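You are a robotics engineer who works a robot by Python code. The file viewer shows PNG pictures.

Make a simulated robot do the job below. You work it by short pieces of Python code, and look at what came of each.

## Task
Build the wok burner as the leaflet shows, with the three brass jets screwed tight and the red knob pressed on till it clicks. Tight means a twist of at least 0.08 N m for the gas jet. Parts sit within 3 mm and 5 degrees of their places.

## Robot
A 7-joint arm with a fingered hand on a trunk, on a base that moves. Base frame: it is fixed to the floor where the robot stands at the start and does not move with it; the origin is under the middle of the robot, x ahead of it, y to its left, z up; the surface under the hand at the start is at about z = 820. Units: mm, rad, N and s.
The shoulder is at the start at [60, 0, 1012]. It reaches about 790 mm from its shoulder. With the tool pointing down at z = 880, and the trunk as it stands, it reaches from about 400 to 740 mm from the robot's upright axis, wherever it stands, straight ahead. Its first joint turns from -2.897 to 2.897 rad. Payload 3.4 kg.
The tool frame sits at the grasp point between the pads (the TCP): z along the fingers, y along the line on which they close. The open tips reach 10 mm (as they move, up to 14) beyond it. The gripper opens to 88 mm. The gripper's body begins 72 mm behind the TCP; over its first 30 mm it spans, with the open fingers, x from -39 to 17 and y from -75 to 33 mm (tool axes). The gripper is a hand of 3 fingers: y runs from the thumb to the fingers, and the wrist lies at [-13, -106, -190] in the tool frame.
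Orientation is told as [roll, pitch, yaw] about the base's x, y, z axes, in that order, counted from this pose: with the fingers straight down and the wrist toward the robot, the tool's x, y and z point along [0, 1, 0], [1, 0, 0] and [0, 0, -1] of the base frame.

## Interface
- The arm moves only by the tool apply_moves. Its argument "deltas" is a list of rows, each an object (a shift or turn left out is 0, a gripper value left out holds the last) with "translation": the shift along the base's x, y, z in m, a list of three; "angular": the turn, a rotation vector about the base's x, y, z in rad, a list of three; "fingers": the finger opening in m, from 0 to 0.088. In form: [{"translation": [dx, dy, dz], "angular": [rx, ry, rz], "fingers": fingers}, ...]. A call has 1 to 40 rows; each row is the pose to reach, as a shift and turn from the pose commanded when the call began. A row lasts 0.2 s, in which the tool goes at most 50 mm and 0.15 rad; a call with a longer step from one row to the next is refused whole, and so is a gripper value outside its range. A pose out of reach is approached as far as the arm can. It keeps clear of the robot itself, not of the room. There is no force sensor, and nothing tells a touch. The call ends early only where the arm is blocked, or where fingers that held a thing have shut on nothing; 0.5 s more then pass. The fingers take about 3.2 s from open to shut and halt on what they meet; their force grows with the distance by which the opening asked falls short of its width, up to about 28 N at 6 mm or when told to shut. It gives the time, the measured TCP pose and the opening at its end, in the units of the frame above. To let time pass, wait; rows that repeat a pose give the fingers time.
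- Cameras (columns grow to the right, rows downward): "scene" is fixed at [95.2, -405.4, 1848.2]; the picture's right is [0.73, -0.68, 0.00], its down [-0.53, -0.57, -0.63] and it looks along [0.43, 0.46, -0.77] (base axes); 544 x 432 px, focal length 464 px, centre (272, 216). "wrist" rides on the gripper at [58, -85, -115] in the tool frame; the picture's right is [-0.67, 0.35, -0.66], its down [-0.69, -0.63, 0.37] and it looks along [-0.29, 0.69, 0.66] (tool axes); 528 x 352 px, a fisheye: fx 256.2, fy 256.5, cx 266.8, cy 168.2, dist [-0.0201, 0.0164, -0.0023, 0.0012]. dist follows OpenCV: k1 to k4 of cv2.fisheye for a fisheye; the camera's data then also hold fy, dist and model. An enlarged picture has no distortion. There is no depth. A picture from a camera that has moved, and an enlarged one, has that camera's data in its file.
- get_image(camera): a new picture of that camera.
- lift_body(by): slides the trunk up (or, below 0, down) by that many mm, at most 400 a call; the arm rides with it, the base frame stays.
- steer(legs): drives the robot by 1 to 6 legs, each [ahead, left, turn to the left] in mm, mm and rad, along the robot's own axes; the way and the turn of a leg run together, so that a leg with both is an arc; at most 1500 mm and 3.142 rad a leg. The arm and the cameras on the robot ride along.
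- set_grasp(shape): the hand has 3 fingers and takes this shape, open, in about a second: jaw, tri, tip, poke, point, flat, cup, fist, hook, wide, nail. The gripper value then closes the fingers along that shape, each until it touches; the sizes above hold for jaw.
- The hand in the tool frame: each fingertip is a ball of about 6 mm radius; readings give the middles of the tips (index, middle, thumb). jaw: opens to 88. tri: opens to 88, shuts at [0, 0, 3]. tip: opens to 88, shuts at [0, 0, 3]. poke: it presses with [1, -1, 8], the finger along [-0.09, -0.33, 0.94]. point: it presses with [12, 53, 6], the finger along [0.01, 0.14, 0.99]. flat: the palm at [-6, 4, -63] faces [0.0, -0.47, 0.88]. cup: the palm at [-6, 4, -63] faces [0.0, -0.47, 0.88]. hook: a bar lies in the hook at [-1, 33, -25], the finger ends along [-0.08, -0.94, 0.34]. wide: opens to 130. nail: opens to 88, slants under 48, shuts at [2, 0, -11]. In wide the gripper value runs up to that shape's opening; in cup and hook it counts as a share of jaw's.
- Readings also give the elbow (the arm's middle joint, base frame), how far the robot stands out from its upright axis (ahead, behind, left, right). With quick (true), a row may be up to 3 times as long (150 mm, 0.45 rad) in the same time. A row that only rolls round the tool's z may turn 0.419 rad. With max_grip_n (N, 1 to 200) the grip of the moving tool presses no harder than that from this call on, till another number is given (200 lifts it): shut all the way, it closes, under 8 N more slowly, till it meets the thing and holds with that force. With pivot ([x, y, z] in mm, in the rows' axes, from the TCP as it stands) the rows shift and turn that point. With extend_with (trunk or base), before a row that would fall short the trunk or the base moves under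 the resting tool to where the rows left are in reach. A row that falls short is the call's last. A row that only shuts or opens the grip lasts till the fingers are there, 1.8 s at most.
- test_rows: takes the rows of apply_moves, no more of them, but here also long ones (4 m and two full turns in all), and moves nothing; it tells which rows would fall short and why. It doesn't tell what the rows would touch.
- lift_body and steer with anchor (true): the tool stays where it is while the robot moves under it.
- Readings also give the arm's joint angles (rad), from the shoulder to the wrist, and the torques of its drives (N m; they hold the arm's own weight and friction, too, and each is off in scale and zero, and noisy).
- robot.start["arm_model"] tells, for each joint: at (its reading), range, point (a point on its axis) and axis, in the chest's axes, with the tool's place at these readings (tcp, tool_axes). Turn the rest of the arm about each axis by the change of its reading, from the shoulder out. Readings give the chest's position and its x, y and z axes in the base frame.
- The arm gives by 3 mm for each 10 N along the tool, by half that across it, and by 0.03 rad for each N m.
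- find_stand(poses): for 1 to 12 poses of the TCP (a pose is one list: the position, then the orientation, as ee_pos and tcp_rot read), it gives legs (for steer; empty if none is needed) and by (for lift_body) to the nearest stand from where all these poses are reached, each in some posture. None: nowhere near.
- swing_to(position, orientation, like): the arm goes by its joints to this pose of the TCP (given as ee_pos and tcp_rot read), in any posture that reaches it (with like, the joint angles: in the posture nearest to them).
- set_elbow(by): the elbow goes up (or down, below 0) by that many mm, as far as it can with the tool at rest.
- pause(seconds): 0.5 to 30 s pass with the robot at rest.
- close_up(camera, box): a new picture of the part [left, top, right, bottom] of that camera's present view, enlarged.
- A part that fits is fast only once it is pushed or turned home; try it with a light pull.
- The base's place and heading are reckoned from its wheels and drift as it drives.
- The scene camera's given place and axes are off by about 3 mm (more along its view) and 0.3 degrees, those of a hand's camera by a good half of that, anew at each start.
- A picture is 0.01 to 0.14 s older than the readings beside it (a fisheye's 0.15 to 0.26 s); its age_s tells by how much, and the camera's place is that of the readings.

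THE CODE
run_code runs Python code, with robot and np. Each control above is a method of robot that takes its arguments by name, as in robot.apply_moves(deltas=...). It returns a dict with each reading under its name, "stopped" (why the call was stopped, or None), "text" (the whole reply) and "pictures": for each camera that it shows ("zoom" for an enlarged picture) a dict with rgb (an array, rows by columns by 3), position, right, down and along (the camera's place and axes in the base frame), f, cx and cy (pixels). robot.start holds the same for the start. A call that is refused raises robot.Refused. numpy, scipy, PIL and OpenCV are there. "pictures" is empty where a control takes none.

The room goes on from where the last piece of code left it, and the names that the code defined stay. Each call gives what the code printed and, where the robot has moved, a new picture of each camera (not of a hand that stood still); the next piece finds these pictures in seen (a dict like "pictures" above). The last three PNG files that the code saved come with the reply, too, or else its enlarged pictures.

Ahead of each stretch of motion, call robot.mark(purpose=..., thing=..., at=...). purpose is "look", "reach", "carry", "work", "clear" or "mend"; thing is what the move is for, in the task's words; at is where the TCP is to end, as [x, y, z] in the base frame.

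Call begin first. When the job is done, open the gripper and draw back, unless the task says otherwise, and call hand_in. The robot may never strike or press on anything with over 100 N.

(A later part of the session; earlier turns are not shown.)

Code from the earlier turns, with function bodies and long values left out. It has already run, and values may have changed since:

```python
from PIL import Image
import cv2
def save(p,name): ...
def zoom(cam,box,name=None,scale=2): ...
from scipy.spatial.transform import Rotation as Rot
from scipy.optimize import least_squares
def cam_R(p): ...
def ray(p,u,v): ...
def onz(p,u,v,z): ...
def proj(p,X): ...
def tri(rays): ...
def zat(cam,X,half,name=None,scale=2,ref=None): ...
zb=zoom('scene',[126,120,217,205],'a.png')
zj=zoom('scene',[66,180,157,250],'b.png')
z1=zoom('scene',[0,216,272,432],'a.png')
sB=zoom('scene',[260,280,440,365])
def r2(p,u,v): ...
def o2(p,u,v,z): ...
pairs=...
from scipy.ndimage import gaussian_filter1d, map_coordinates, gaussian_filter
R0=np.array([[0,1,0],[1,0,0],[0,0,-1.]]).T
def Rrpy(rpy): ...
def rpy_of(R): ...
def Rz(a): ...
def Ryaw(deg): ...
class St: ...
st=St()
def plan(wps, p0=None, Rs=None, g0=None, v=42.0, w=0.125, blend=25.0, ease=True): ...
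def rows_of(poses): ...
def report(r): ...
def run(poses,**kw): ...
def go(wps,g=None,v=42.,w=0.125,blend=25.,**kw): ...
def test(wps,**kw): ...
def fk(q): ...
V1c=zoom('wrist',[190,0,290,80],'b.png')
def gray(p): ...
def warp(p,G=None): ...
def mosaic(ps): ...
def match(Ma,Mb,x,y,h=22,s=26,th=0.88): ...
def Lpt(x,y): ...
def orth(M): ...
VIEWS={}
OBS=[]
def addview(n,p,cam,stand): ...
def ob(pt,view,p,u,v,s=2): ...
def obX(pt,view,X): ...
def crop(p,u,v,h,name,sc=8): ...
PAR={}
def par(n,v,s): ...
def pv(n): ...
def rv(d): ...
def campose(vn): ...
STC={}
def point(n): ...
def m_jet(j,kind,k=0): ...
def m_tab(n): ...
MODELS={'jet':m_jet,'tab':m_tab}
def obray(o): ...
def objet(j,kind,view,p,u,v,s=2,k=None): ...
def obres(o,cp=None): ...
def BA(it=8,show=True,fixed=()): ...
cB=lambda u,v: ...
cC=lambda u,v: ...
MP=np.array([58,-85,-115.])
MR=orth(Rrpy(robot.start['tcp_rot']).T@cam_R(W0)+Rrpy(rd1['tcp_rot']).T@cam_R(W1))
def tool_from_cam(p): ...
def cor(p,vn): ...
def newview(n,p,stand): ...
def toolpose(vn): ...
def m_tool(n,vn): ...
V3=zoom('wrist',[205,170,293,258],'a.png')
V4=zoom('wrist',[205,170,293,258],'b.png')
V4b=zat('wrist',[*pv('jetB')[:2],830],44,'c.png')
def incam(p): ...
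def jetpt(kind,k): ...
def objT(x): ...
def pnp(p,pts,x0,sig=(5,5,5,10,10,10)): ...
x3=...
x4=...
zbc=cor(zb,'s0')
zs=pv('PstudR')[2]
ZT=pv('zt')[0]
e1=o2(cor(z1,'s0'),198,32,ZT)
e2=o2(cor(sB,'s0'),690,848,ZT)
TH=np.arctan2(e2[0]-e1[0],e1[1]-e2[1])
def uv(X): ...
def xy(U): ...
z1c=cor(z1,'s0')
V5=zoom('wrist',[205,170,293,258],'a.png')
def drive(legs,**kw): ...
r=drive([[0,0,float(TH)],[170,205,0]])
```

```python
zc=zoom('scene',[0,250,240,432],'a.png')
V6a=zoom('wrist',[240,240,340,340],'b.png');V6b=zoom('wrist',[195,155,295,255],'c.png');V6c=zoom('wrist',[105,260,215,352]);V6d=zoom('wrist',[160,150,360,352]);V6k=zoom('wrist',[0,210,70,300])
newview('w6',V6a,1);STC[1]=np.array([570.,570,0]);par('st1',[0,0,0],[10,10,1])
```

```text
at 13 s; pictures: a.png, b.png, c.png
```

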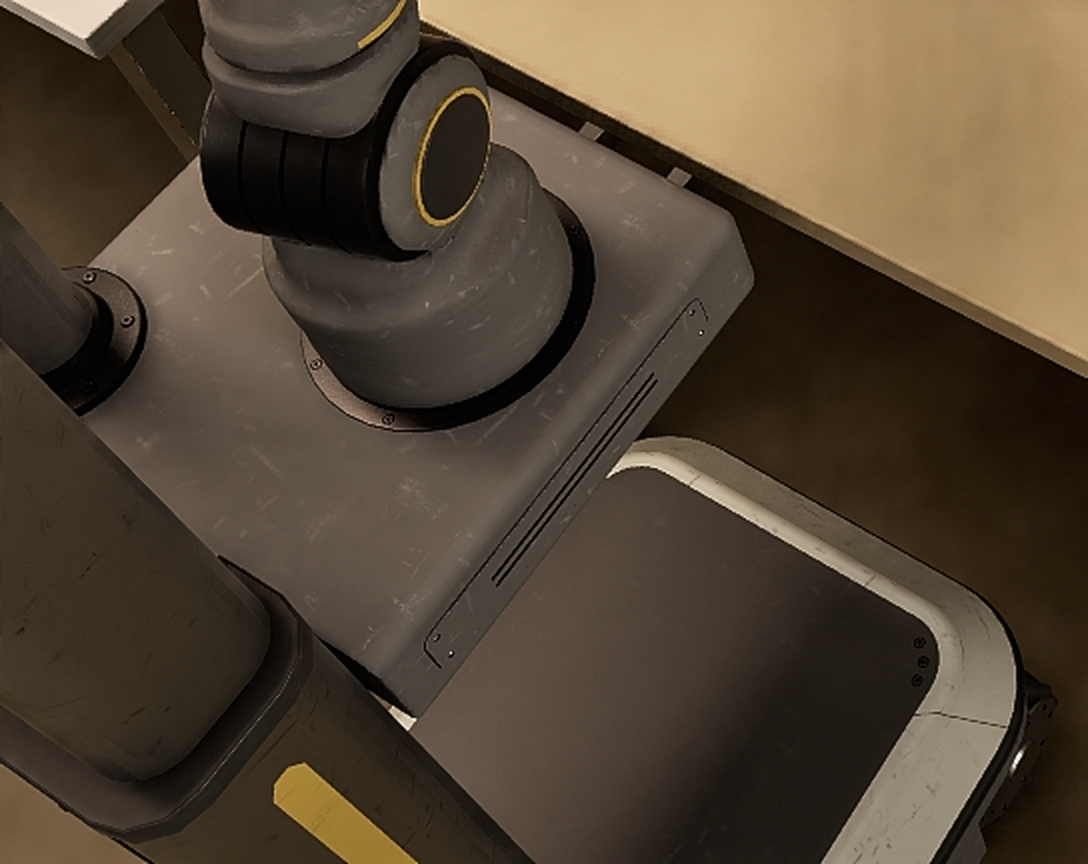

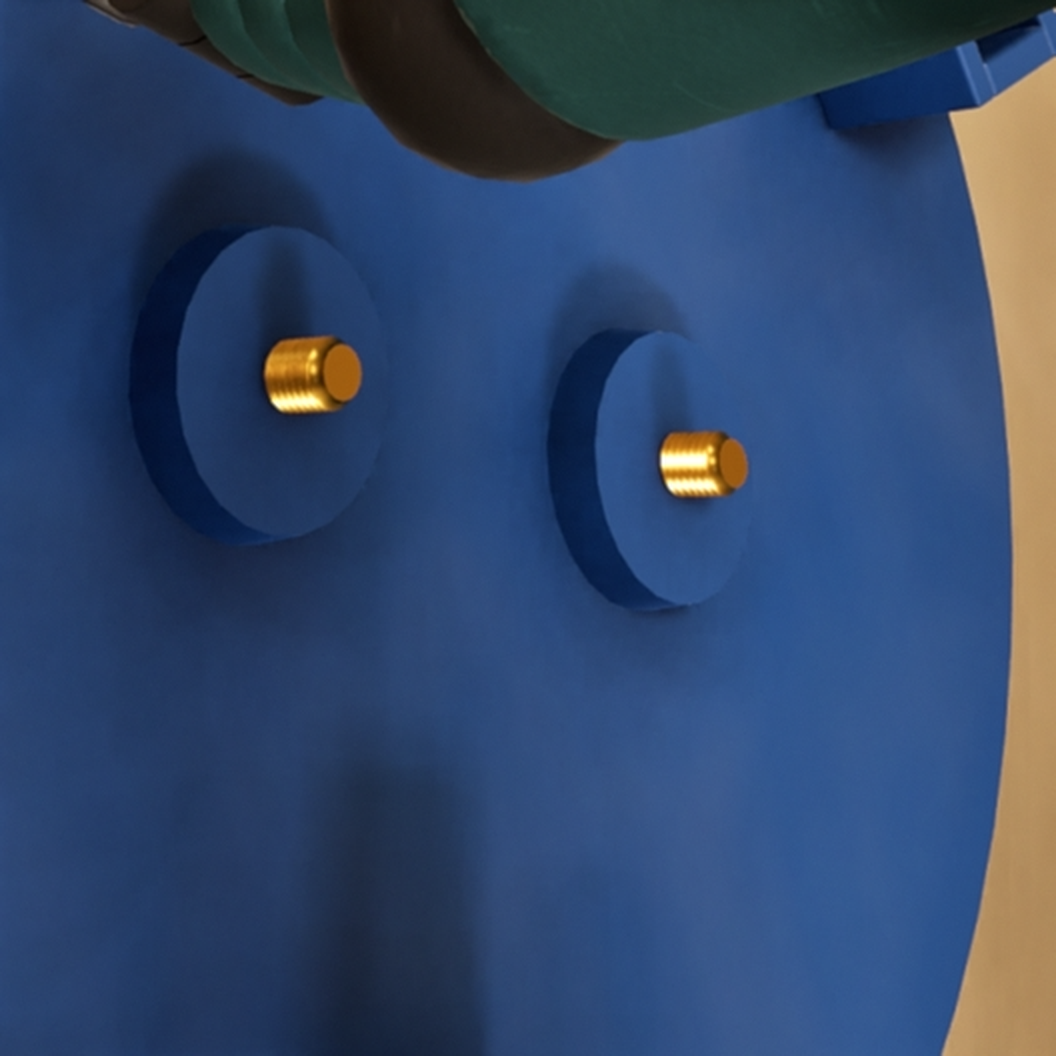

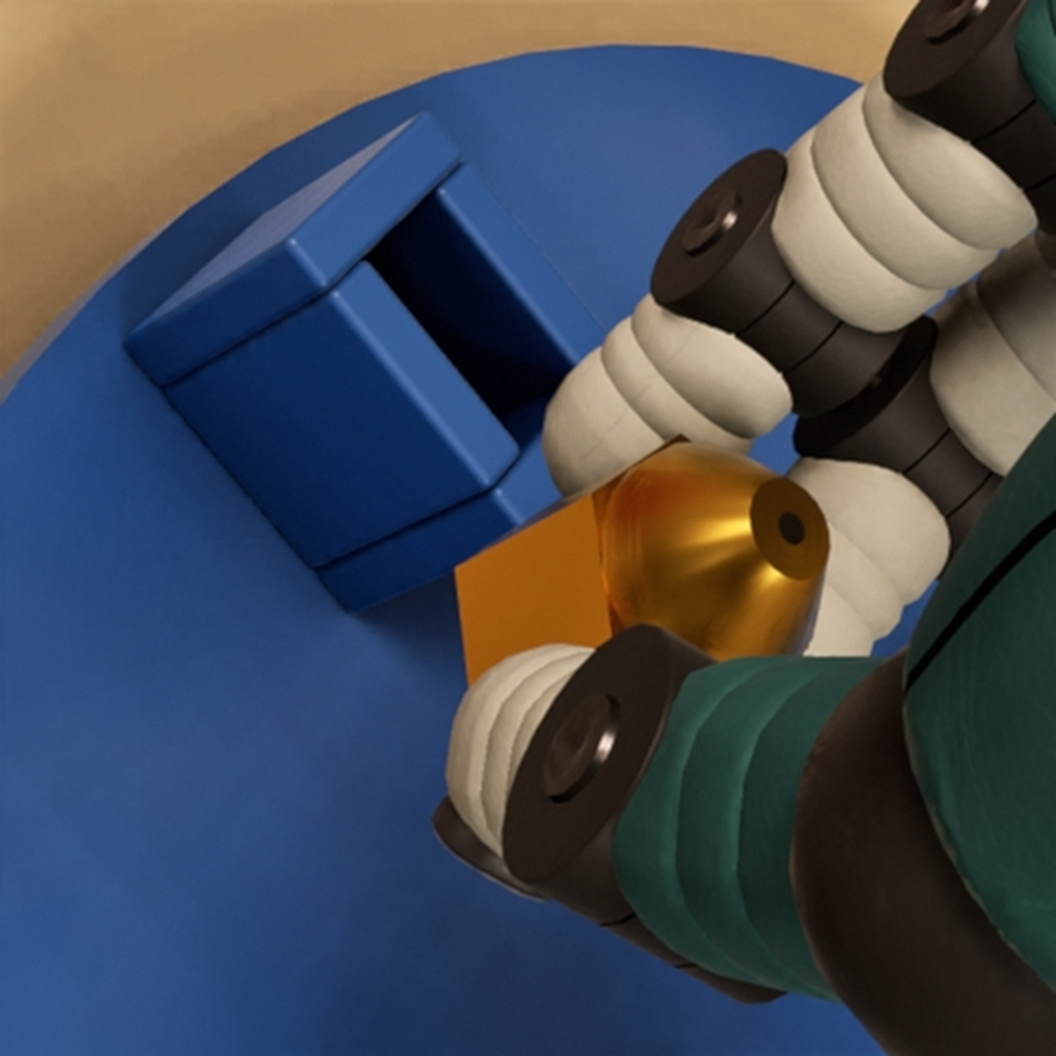

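```python
zcc=cor(zc,'s0')
fl=[(302,350),(330,405),(400,431),(470,415),(540,365),(595,270),(575,212)]
for zz in (820,840,859,880,900):
    P=np.array([uv(o2(zcc,*p,zz))[:2] for p in fl]);s=np.linalg.lstsq(np.c_[2*P,np.ones(len(P))],(P**2).sum(1),rcond=None)[0]
    c=o2(zcc,730,213,zz);o,d=r2(zcc,753,283);t=((c-o)[:2]@d[:2])/(d[:2]@d[:2])
    print(zz,'flange',s[:2],np.sqrt(s[2]+s[0]**2+s[1]**2),'corner',uv(c),'bottom',(o+t*d)[2],'front',uv(o2(zcc,600,140,zz)),'tab',uv(o2(zcc,683,170,zz)),uv(o2(zcc,683,170,zz-40)))
z7=zoom('scene',[100,255,190,320],'a.png');save(V6c,'b.png')
ob('studF','s0',zb,461,405);ob('studF','w6',V6a,343,372);ob('studR','w6',V6a,734,463)
ob('skL1','s0',zb,123,311);ob('skL1','w6',V6b,362,262);ob('skL2','s0',zb,201,311);ob('skL2','w6',V6b,522,452);ob('skL3','s0',zb,130,286);ob('skL3','w6',V6b,437,186)
BA(5,show=['st1','v_w6','PstudF','PstudR','PskL1','PskL2','PskL3','wrist','zt'])
```

```text
820 flange [240.59 230.94] 78.27594970760693 corner [354.09 124.78 820.  ] bottom 740.6649172976993 front [356.86 219.41 820.  ] tab [363.73 165.22 820.  ] [379.22 187.77 780.  ]
840 flange [235.25 218.38] 76.7476599277654 corner [346.53 114.3  840.  ] bottom 762.2138859979243 front [349.25 207.07 840.  ] tab [355.98 153.95 840.  ] [371.47 176.5  800.  ]
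859 flange [230.17 206.45] 75.29578463691863 corner [339.35 104.34 859.  ] bottom 782.6854062631378 front [342.01 195.36 859.  ] tab [348.62 143.23 859.  ] [364.11 165.78 819.  ]
880 flange [224.56 193.27] 73.69108036809132 corner [331.42  93.33 880.  ] bottom 805.3118233983735 front [334.02 182.41 880.  ] tab [340.48 131.4  880.  ] [355.98 153.95 840.  ]
900 flange [219.22 180.71] 72.16279058826349 corner [323.86  82.84 900.  ] bottom 826.8607920985984 front [326.41 170.07 900.  ] tab [332.74 120.12 900.  ] [348.23 142.67 860.  ]
obs 239 median res 0.14353923758637552 outliers [('sup1 heel top far', 's0', np.float64(4.2))] 1
PskL1 [492.37 667.7  869.2 ] +- [2.25 3.11 3.12]
PskL2 [510.43 653.08 868.3 ] +- [2.21 2.7  2.66]
PskL3 [501.15 677.77 868.29] +- [2.33 3.24 3.12]
PstudF [549.65 576.72 857.03] +- [2.08 1.87 1.98]
PstudR [620.87 561.93 857.41] +- [2.19 1.82 1.69]
st1 [-4.17  6.19  0.46] +- [1.98 1.97 0.31]
v_w6 [-0.02  0.03 -0.13 -0.    0.01  0.01] +- [0.7  0.7  0.68 0.1  0.1  0.1 ]
wrist [-0.22 -1.26  0.98 -0.07 -0.08  0.03] +- [0.46 0.51 1.73 0.12 0.1  0.11]
zt [818.19] +- [1.45]
at 13 s; pictures: a.png, b.png
```

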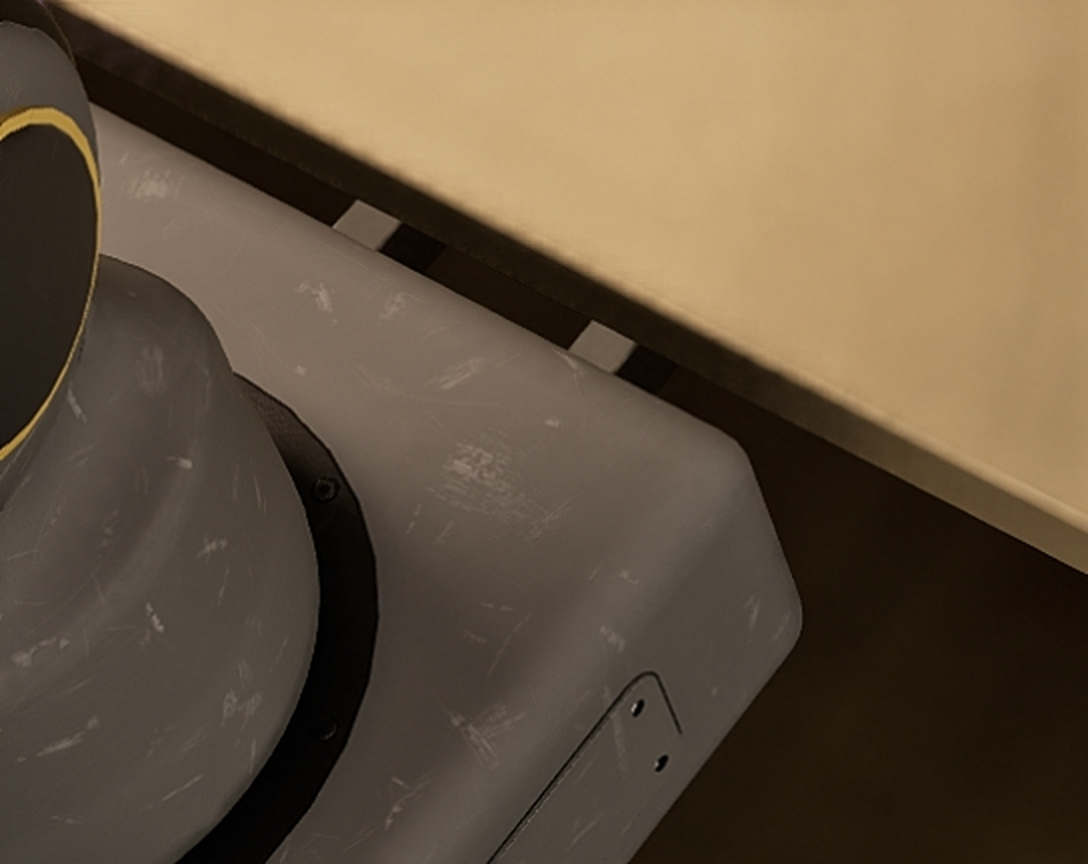

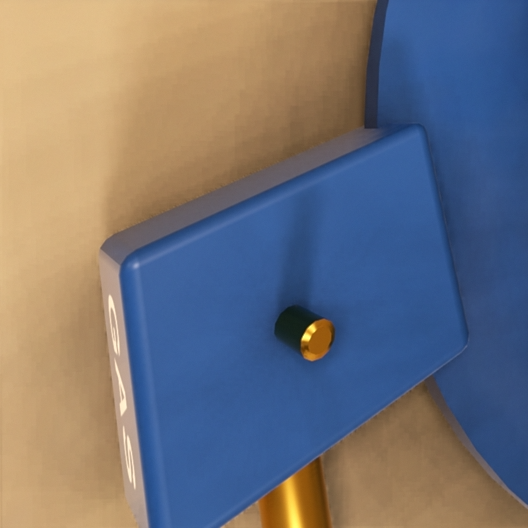

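```python
def seg(a,b,n=12,m=0.1):
    a=np.array(a,float);b=np.array(b,float);t=np.linspace(m,1-m,n)[:,None];return a+(b-a)*t,np.tile((b-a)/np.linalg.norm(b-a),(n,1))
def circ(c,r,n=36,a0=0,a1=360):
    a=np.radians(np.linspace(a0,a1,n,endpoint=(a1-a0)!=360));return np.array(c,float)+r*np.c_[np.cos(a),np.sin(a),0*a],np.c_[-np.sin(a),np.cos(a),0*a]
def cat(L): return np.concatenate([l[0] for l in L]),np.concatenate([l[1] for l in L])
def xf(c,t,R): return t+c[0]@R.T,c[1]@R.T
def findedges(q,P,T,rng,thr):
    im=gaussian_filter(np.asarray(q['rgb'],float),(0.7,0.7,0));a=proj(q,P);tn=proj(q,P+T*0.05)-a;tn/=np.linalg.norm(tn,axis=1)[:,None]+1e-12;n=np.c_[-tn[:,1],tn[:,0]]
    s=np.arange(-rng-1,rng+1.01,0.25);S=a[:,None]+n[:,None]*s[None,:,None]-0.5
    V=np.stack([map_coordinates(im[...,c],[S[...,1],S[...,0]],order=1,mode='nearest') for c in range(3)],-1)
    G=np.linalg.norm(gaussian_filter1d(V,2,axis=1,order=1,mode='nearest'),axis=2)*4
    ismax=np.zeros_like(G,bool);ismax[:,3:-3]=(G[:,3:-3]>G[:,2:-4])&(G[:,3:-3]>=G[:,4:-2])
    sc=np.where(ismax&(G>thr),np.sqrt(G)*np.exp(-0.5*(s/(0.7*rng))**2),0);k=sc.argmax(1).clip(1,len(s)-2);i=np.arange(len(P))
    d=s[k]+0.25*0.5*(G[i,k-1]-G[i,k+1])/(G[i,k-1]-2*G[i,k]+G[i,k+1]-1e-9)
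    ok=(sc.max(1)>0)&(a[:,0]>3)&(a[:,1]>3)&(a[:,0]<im.shape[1]-3)&(a[:,1]<im.shape[0]-3)
    if q.get('mask') is not None: ok&=q['mask'][a[:,1].astype(int).clip(0,im.shape[0]-1),a[:,0].astype(int).clip(0,im.shape[1]-1)]
    return a+n*np.where(ok,d,0)[:,None],n,ok
def efit(model,x0,sig,rngs=(6,4,2,2),thr=2.5,name=None,xp=None,quiet=False):
    # model(x) -> list of (picture, points, tangents)
    x=np.array(x0,float);xp=x.copy() if xp is None else np.array(xp,float);sig=np.array(sig,float)
    for rng in rngs:
        E=[findedges(q,P,T,rng,thr) for q,P,T in model(x)]
        def f(x):
            e=np.concatenate([((proj(q,P)-m)*n).sum(1)[ok] for (q,P,T),(m,n,ok) in zip(model(x),E)]);c=max(0.4,rng/5)
            return np.concatenate([np.sign(e)*c*np.sqrt(np.log1p((e/c)**2))/0.6,(x-xp)/sig])
        s=least_squares(f,x,diff_step=None,x_scale=1.);x=s.x
    if not quiet: print('fit',x,'+-',np.sqrt(np.diag(np.linalg.inv(s.jac.T@s.jac))),'n',len(s.fun)-len(x),'med px',round(float(np.median(np.abs(s.fun[:-len(x)]))*0.6),2))
    if name:
        for nm,(q,P,T),(m,n,ok) in zip([name] if isinstance(name,str) else name,model(x),E):
            if nm: overlay(q,P,nm,ok)
    return x
def overlay(q,P,name,ok=None,sc=2):
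    im=cv2.resize(np.asarray(q['rgb']).astype(np.uint8),None,fx=sc,fy=sc,interpolation=cv2.INTER_CUBIC)
    for i,a in enumerate(proj(q,P)*sc):
        if np.abs(a).max()<1e4: cv2.circle(im,(int(a[0]),int(a[1])),1,(0,255,0) if ok is None or ok[i] else (255,0,0),-1)
    Image.fromarray(im).save(name)
def jetcurves(camobj,rt=3.0,rh=1.0):
    L=[circ([0,0,pv('jetdim')[2]],rt,20),circ([0,0,pv('jetdim')[2]],rh,10)]
    vis=[(camobj-jetpt('bot',k))@np.array([np.cos(np.radians(60*k)),np.sin(np.radians(60*k)),0])>0 for k in range(6)]
    for k in range(6):
        if vis[k]: L.append(seg(jetpt('bot',k),jetpt('bot',k+1),14))
        if vis[k] or vis[k-1]: L.append(seg(jetpt('bot',k),jetpt('top',k),14))
        a,b=jetpt('top',k),jetpt('top',k+1);L+=[seg(a,a+(b-a)*.25,4,.2),seg(b,b+(a-b)*.25,4,.2)]
    return cat(L)
def brassmask(p):
    h=cv2.cvtColor(np.asarray(p['rgb']).astype(np.uint8),cv2.COLOR_RGB2HSV);m=((h[...,0]<28)&(h[...,0]>5)&(h[...,1]>190)).astype(np.uint8)
    return cv2.dilate(m,np.ones((9,9),np.uint8))>0
def fitjet(p,x0,sig=(3,3,3,5,5,8),name=None,rngs=(6,4,2,2)):
    q=incam(p);q['mask']=brassmask(p);t,R=objT(x0);co=R.T@(q['position']-t)
    return efit(lambda x:[(q,*xf(jetcurves(co,x[6],x[7]),*objT(x)))],list(x0[:6])+[3,1],list(sig)+[.2,.2],name=name,rngs=rngs)[:6]
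x3=fitjet(V3,x3,name='a.png');x4=fitjet(V4,x4);x5=fitjet(V5,x4+[.7,0,0,0,0,2],rngs=(8,5,3,2,2));x6=fitjet(V6b,x5,name='b.png')
def to_odo(X,k):
    s=pv(f'st{k}');return rv([0,0,-s[2]])@(np.array(X)-STC[k]-[s[0],s[1],0])+STC[k]
SF=to_odo(pv('PstudF'),1);print(SF)
test([(SF+[0,0,30],Ryaw(128),None),(SF+[0,0,8],None,None)])
def testrot(P,yaws):
    print(robot.test_rows(deltas=rows_of([(np.array(P),Ryaw(y),None) for y in yaws]))['text'])
testrot(SF+[0,0,8],[90,128,90,50,10,-30,-52]);testrot(SF+[0,0,8],[90,148,90,50,10,-30,-92])
```

```text
fit [-1.17  0.27 12.48  0.11 -0.61  0.29  2.98  0.95] +- [0.06 0.09 0.16 0.1  0.11 0.12 0.03 0.03] n 158 med px 0.22
fit [-0.49  2.28 10.3   0.38  2.21  6.22  3.01  0.96] +- [0.08 0.14 0.2  0.12 0.15 0.17 0.02 0.04] n 105 med px 0.19
fit [ 0.31  1.95  9.58 -1.61  0.87  8.82  3.01  0.95] +- [0.11 0.19 0.29 0.14 0.18 0.23 0.02 0.03] n 94 med px 0.12
fit [ 0.14  2.25 10.54 -2.07  2.47  6.41  3.02  0.96] +- [0.13 0.22 0.34 0.18 0.22 0.22 0.03 0.04] n 112 med px 0.28
[553.82 570.66 857.03]
13 rows every row is in reach
fingertips at the last pose, as now bent (base frame): [[542.0, 577.0, 862.0], [555.0, 583.0, 862.0], [560.0, 563.0, 863.0]]
every row is in reach
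fingertips at the last pose, as now bent (base frame): [[565.0, 564.0, 862.0], [552.0, 558.0, 862.0], [548.0, 578.0, 863.0]]
every row is in reach
fingertips at the last pose, as now bent (base frame): [[558.0, 558.0, 862.0], [544.0, 562.0, 862.0], [554.0, 580.0, 863.0]]
at 13 s; pictures: scene, wrist, a.png, b.png
```

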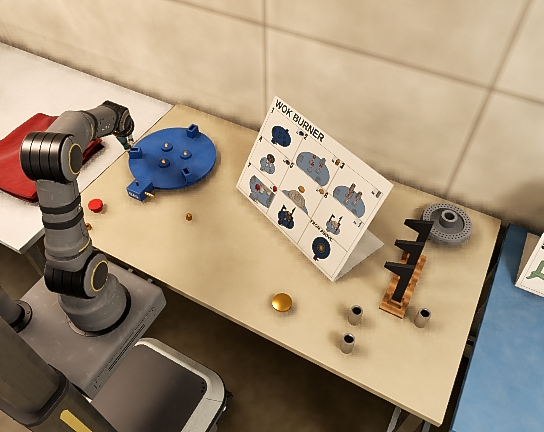

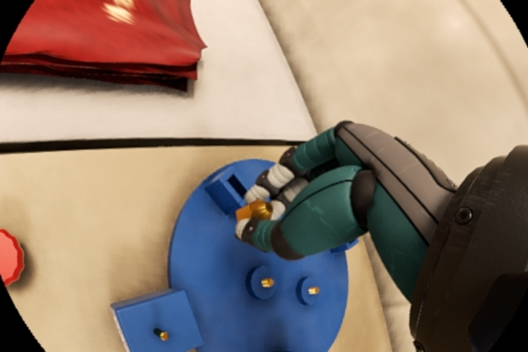

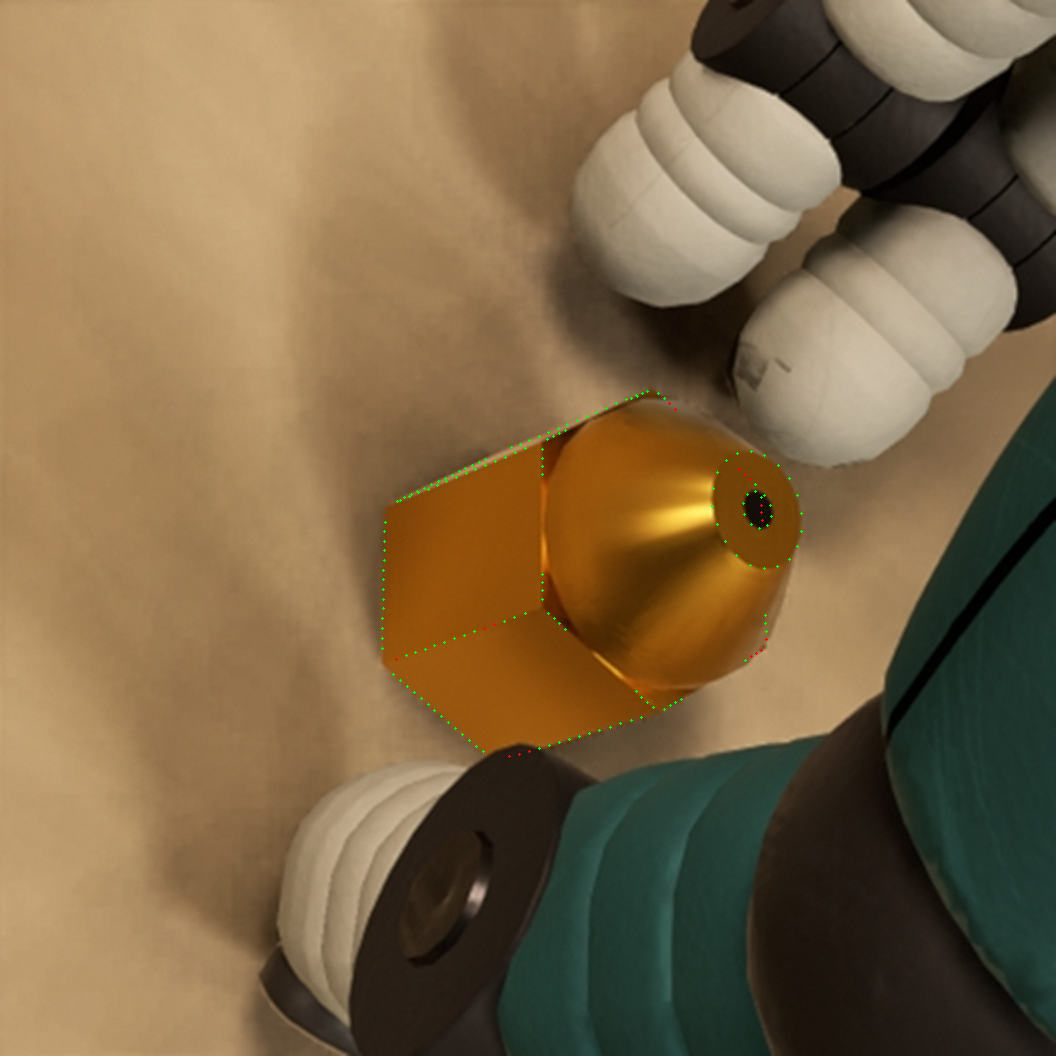

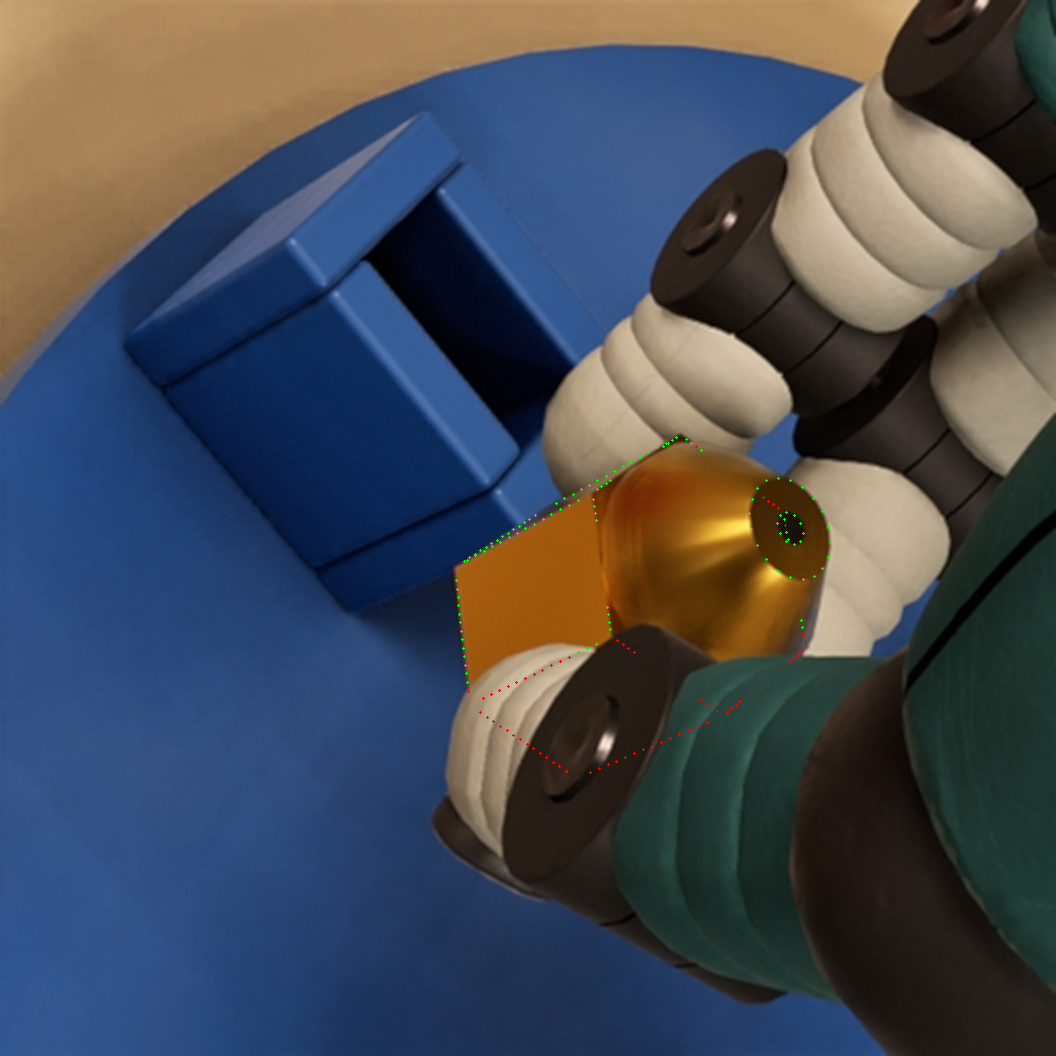

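```python
def hold_pose(x,X,yaw,k=1.):
    t,Ro=objT(x);z=Ro[:,2];ax=np.cross(z,[0,0,-1.]);A=Rot.from_rotvec(k*ax/(np.linalg.norm(ax)+1e-12)*np.arccos(np.clip(-z[2],-1,1))).as_matrix()
    R=Ryaw(yaw)@A;return np.array(X,float)-R@t,R
xj=x5.copy()
p,R=hold_pose(xj,SF+[0,0,15],121)
robot.mark(purpose='carry',thing='brass jet',at=(p-[0,0,17]).tolist())
r=go([(p+[0,0,20],R,None),(p,R,None)],v=30)
V7=zoom('wrist',[185,175,273,263],'a.png');V7w=zoom('wrist',[90,60,370,340],'b.png');V7s=zoom('scene',[126,120,217,205],'c.png')
newview('w7',V7,1)
```

```text
t 16.3 stop None pos [555.7, 568.3, 881.6] err [ 0.31 -0.86  0.03] rpy [  1.83  -0.8  120.89] rerr [-0.18  0.16 -0.09] g 6.3
   q [0.094, 0.894, 0.386, 1.098, 0.375, 1.283, -1.749] tau [0.3, -14.91, 1.06, -4.3, 0.42, 0.14, 0.08] tips [[4.3, 12.3, 2.8], [-8.6, 9.5, 4.4], [0.0, -9.9, 2.4]]
at 16 s; pictures: scene, wrist, a.png, b.png, c.png
```

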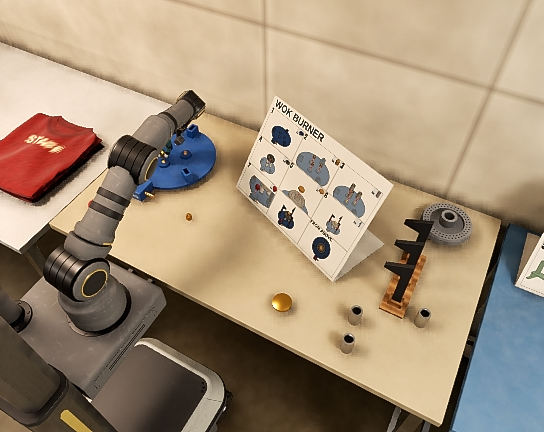

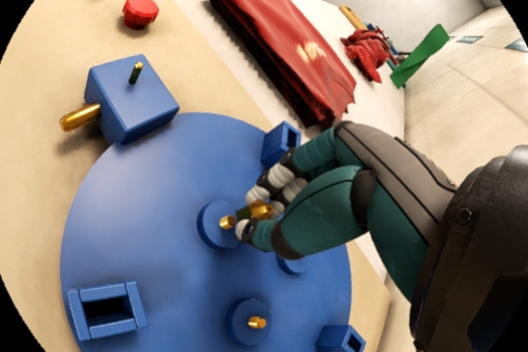

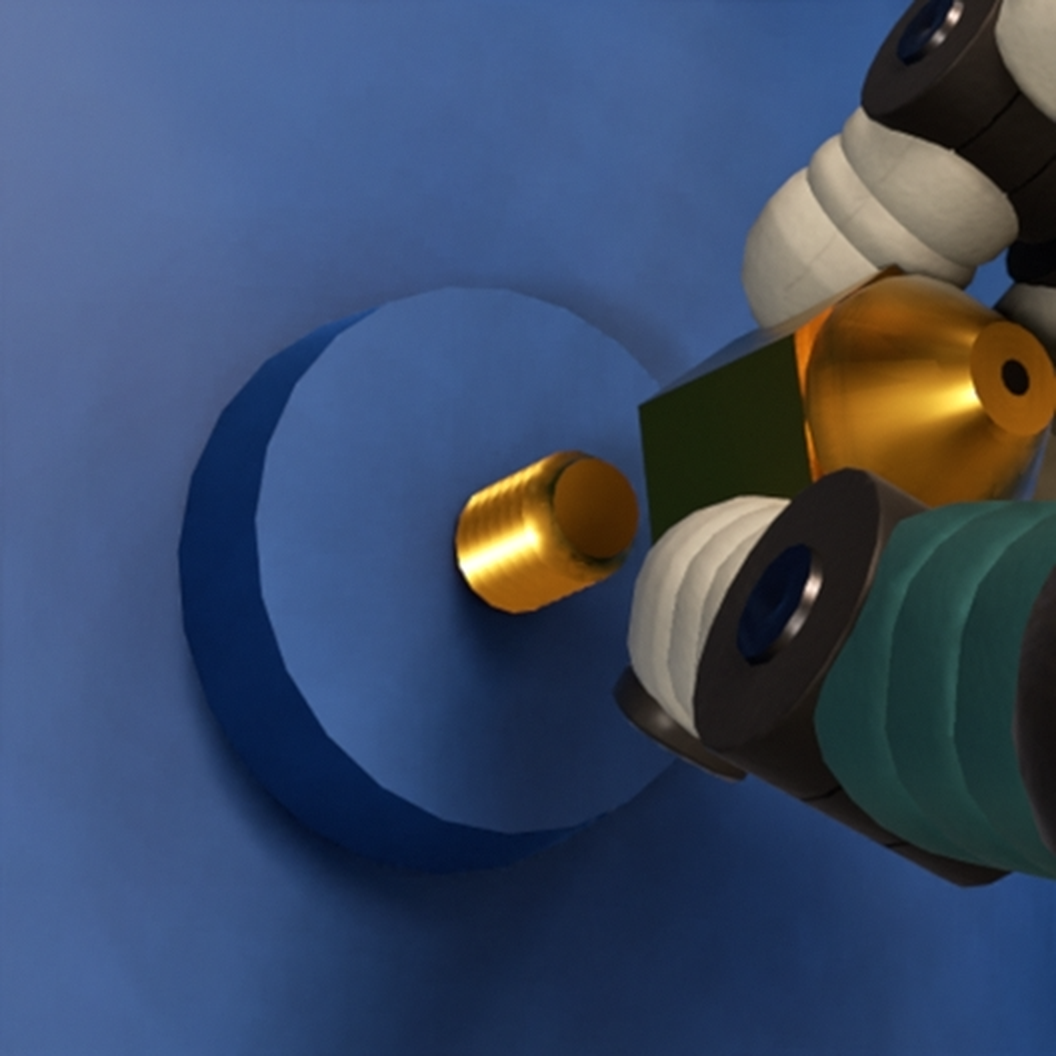

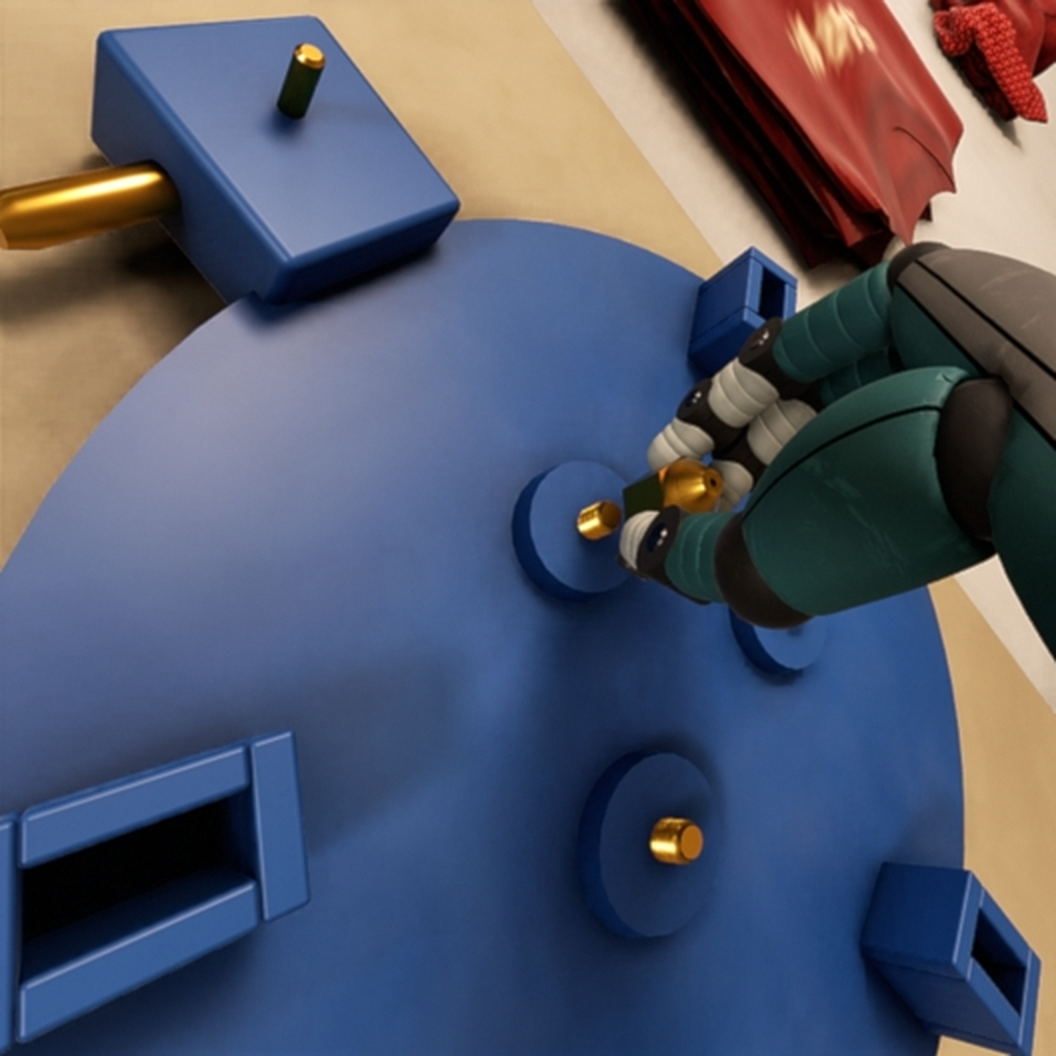

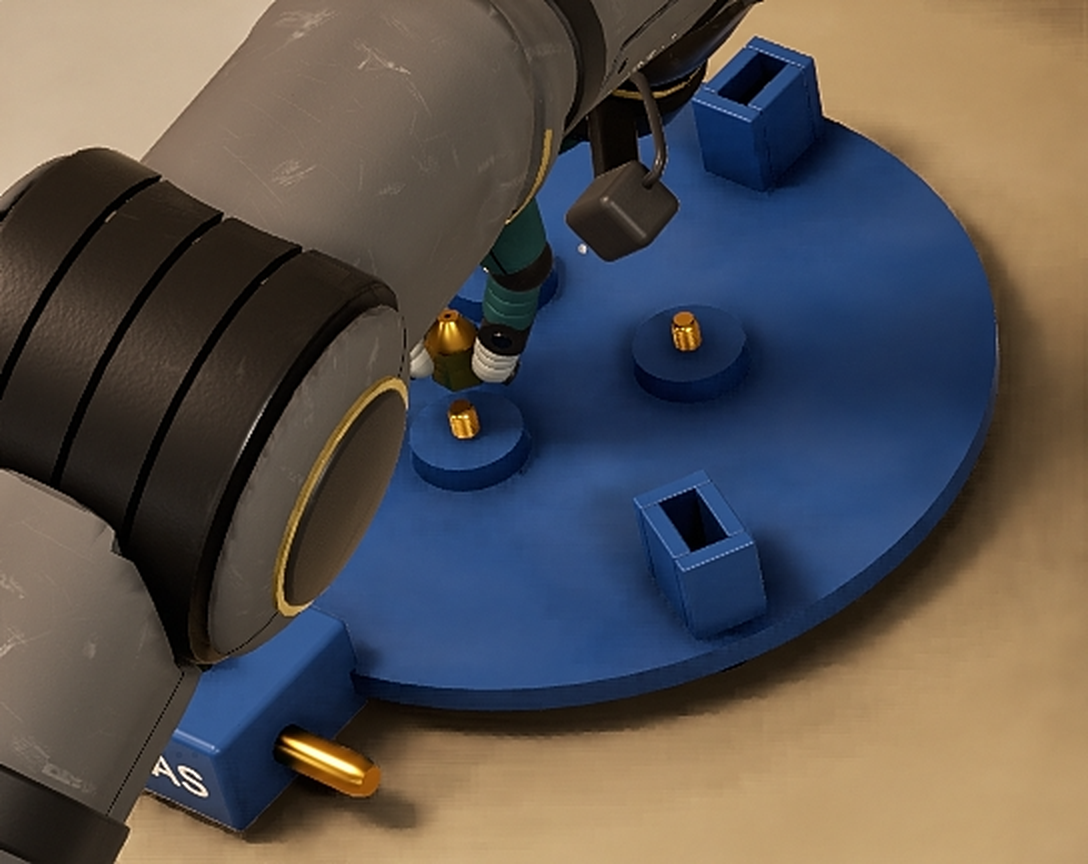

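```python
par('base',[589.4,589.8,18.6],[10,10,3]);par('bdim',[42,857.2,101,124,5.5,869.5,152,872],5)
def bloc(kind,k=0,j=0):
    rs,zs,ri,ro,hw,zk,rp,zp=pv('bdim')
    if kind=='stud': return Rz(np.radians({'L':60,'F':180,'R':-60}[k]))@np.array([rs,0,zs])
    if kind=='sock': return Rz(np.radians({'B':0,'L':120,'R':-120}[k]))@np.array([ri if j[0]=='i' else ro,hw if j[1]=='+' else -hw,zk])
    if kind=='spin': return np.array([-rp,0,zp])
def m_base(b,kind,k=0,j=0):
    x,y,a=pv(b);return Rz(np.radians(a))@bloc(kind,k,j)+[x,y,0],[b,'bdim']
MODELS['base']=m_base
BPTS=[('stud',k,0) for k in 'LFR']+[('sock',k,j) for k in 'BLR' for j in('i+','i-','o+','o-')]+[('spin',0,0)]
def obbase(view,p,pts,b='base',s=2):
    for u,v in pts:
        ob(None,view,p,u,v,s);o=OBS.pop();c,d=obray(o)
        k=min(BPTS,key=lambda k:np.linalg.norm(np.cross(m_base(b,*k)[0]-c,d)));OBS.append((('base',b)+k,view,o[2]))
OBS[:]=[o for o in OBS if o[0] not in('studF','studR','sk1','sk2','sk3','skL1','skL2','skL3')]
obbase('s0',zb,[(491,241),(684,317),(461,405),(692,550),(728,537),(659,503),(694,489),(123,311),(201,311),(130,286),(207,286),(189,622),(718,93),(746,106),(762,53),(789,66)])
obbase('w1',V1c,[(677,169),(573,405),(643,454),(556,288),(624,341)])
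obbase('w6',V6a,[(343,372),(734,463)]);obbase('w6',V6b,[(362,262),(522,452),(437,186)]);obbase('w6',V6c,[(319,340)],s=1)
obbase('w7',V7,[(595,508)]);obbase('w7',V7w,[(693,842),(310,53),(251,787),(258,879),(20,869),(19,980),(978,904),(971,958),(1015,998),(1024,970)])
BA(6,show=['base','bdim','st1','v_w6','v_w7','wrist','zt','scene','jetdim'])
def basecurves(d,cam,skip=''):
    # d: boss radius, boss top z, plate z, plate radius, stud top radius; local frame, z as in base frame
    rb,zb_,zp,rp,rt=d;L=[]
    for k in 'LFR':
        c=bloc('stud',k);a=np.degrees(np.arctan2(cam[1]-c[1],cam[0]-c[0]))
        L+=[circ([c[0],c[1],zb_],rb,40),circ([c[0],c[1],zp],rb,18,a-70,a+70)]
        if k not in skip: L.append(circ(c,rt,14))
    L.append(circ([0,0,zp],rp,160,-165,165))
    return cat(L)
vs=[(cor(V7,'w7')),(cor(V7w,'w7')),cor(V6a,'w6'),cor(V6d,'w6'),cor(zb,'s0'),cor(V1c,'w1')]
Rb=Rz(np.radians(pv('base')[2]));tb=np.array([*pv('base')[:2],0])
BD=efit(lambda d:[(q,*xf(basecurves(d,Rb.T@(q['position']-tb)),tb,Rb)) for q in vs],[17.5,847,839,133,3],[3,3,3,5,.3],rngs=(14,8,5,3,2),name=['a.png','b.png',None,None,'c.png'])
```

```text
obs 260 median res 0.1723478757306134 outliers [('sup1 heel top far', 's0', np.float64(4.6)), (('base', 'base', 'sock', 'L', 'o-'), 'w6', np.float64(4.9)), (('base', 'base', 'sock', 'R', 'o+'), 'w7', np.float64(4.4)), (('base', 'base', 'sock', 'B', 'i+'), 'w7', np.float64(4.9)), (('base', 'base', 'sock', 'B', 'o-'), 'w7', np.float64(25.7)), (('base', 'base', 'sock', 'B', 'o+'), 'w7', np.float64(4.4))] 6
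base [588.54 588.61  18.31] +- [1.34 1.34 0.14]
bdim [ 42.08 857.98 100.61 123.54   5.73 869.33 162.53 875.35] +- [0.14 0.92 0.29 0.35 0.05 0.89 0.47 0.92]
jetdim [ 8.59 14.09 22.17] +- [0.04 0.09 0.12]
scene [-0.93 -0.73  6.57 -0.07 -0.24 -0.04] +- [1.7  1.55 2.95 0.07 0.08 0.11]
st1 [-3.79  5.14  0.23] +- [1.28 1.46 0.13]
v_w6 [-0.33 -0.37 -0.4  -0.02  0.06  0.09] +- [0.63 0.59 0.46 0.09 0.08 0.08]
v_w7 [ 0.32  0.39  0.83  0.11 -0.04 -0.13] +- [0.63 0.59 0.45 0.09 0.08 0.08]
wrist [-0.41 -1.02  0.67 -0.03  0.   -0.02] +- [0.43 0.47 1.06 0.1  0.08 0.09]
zt [818.12] +- [0.94]
fit [ 17.01 847.84 839.68 135.26   2.97] +- [0.01 0.02 0.02 0.02 0.02] n 1218 med px 0.24
at 16 s; pictures: a.png, b.png, c.png
```

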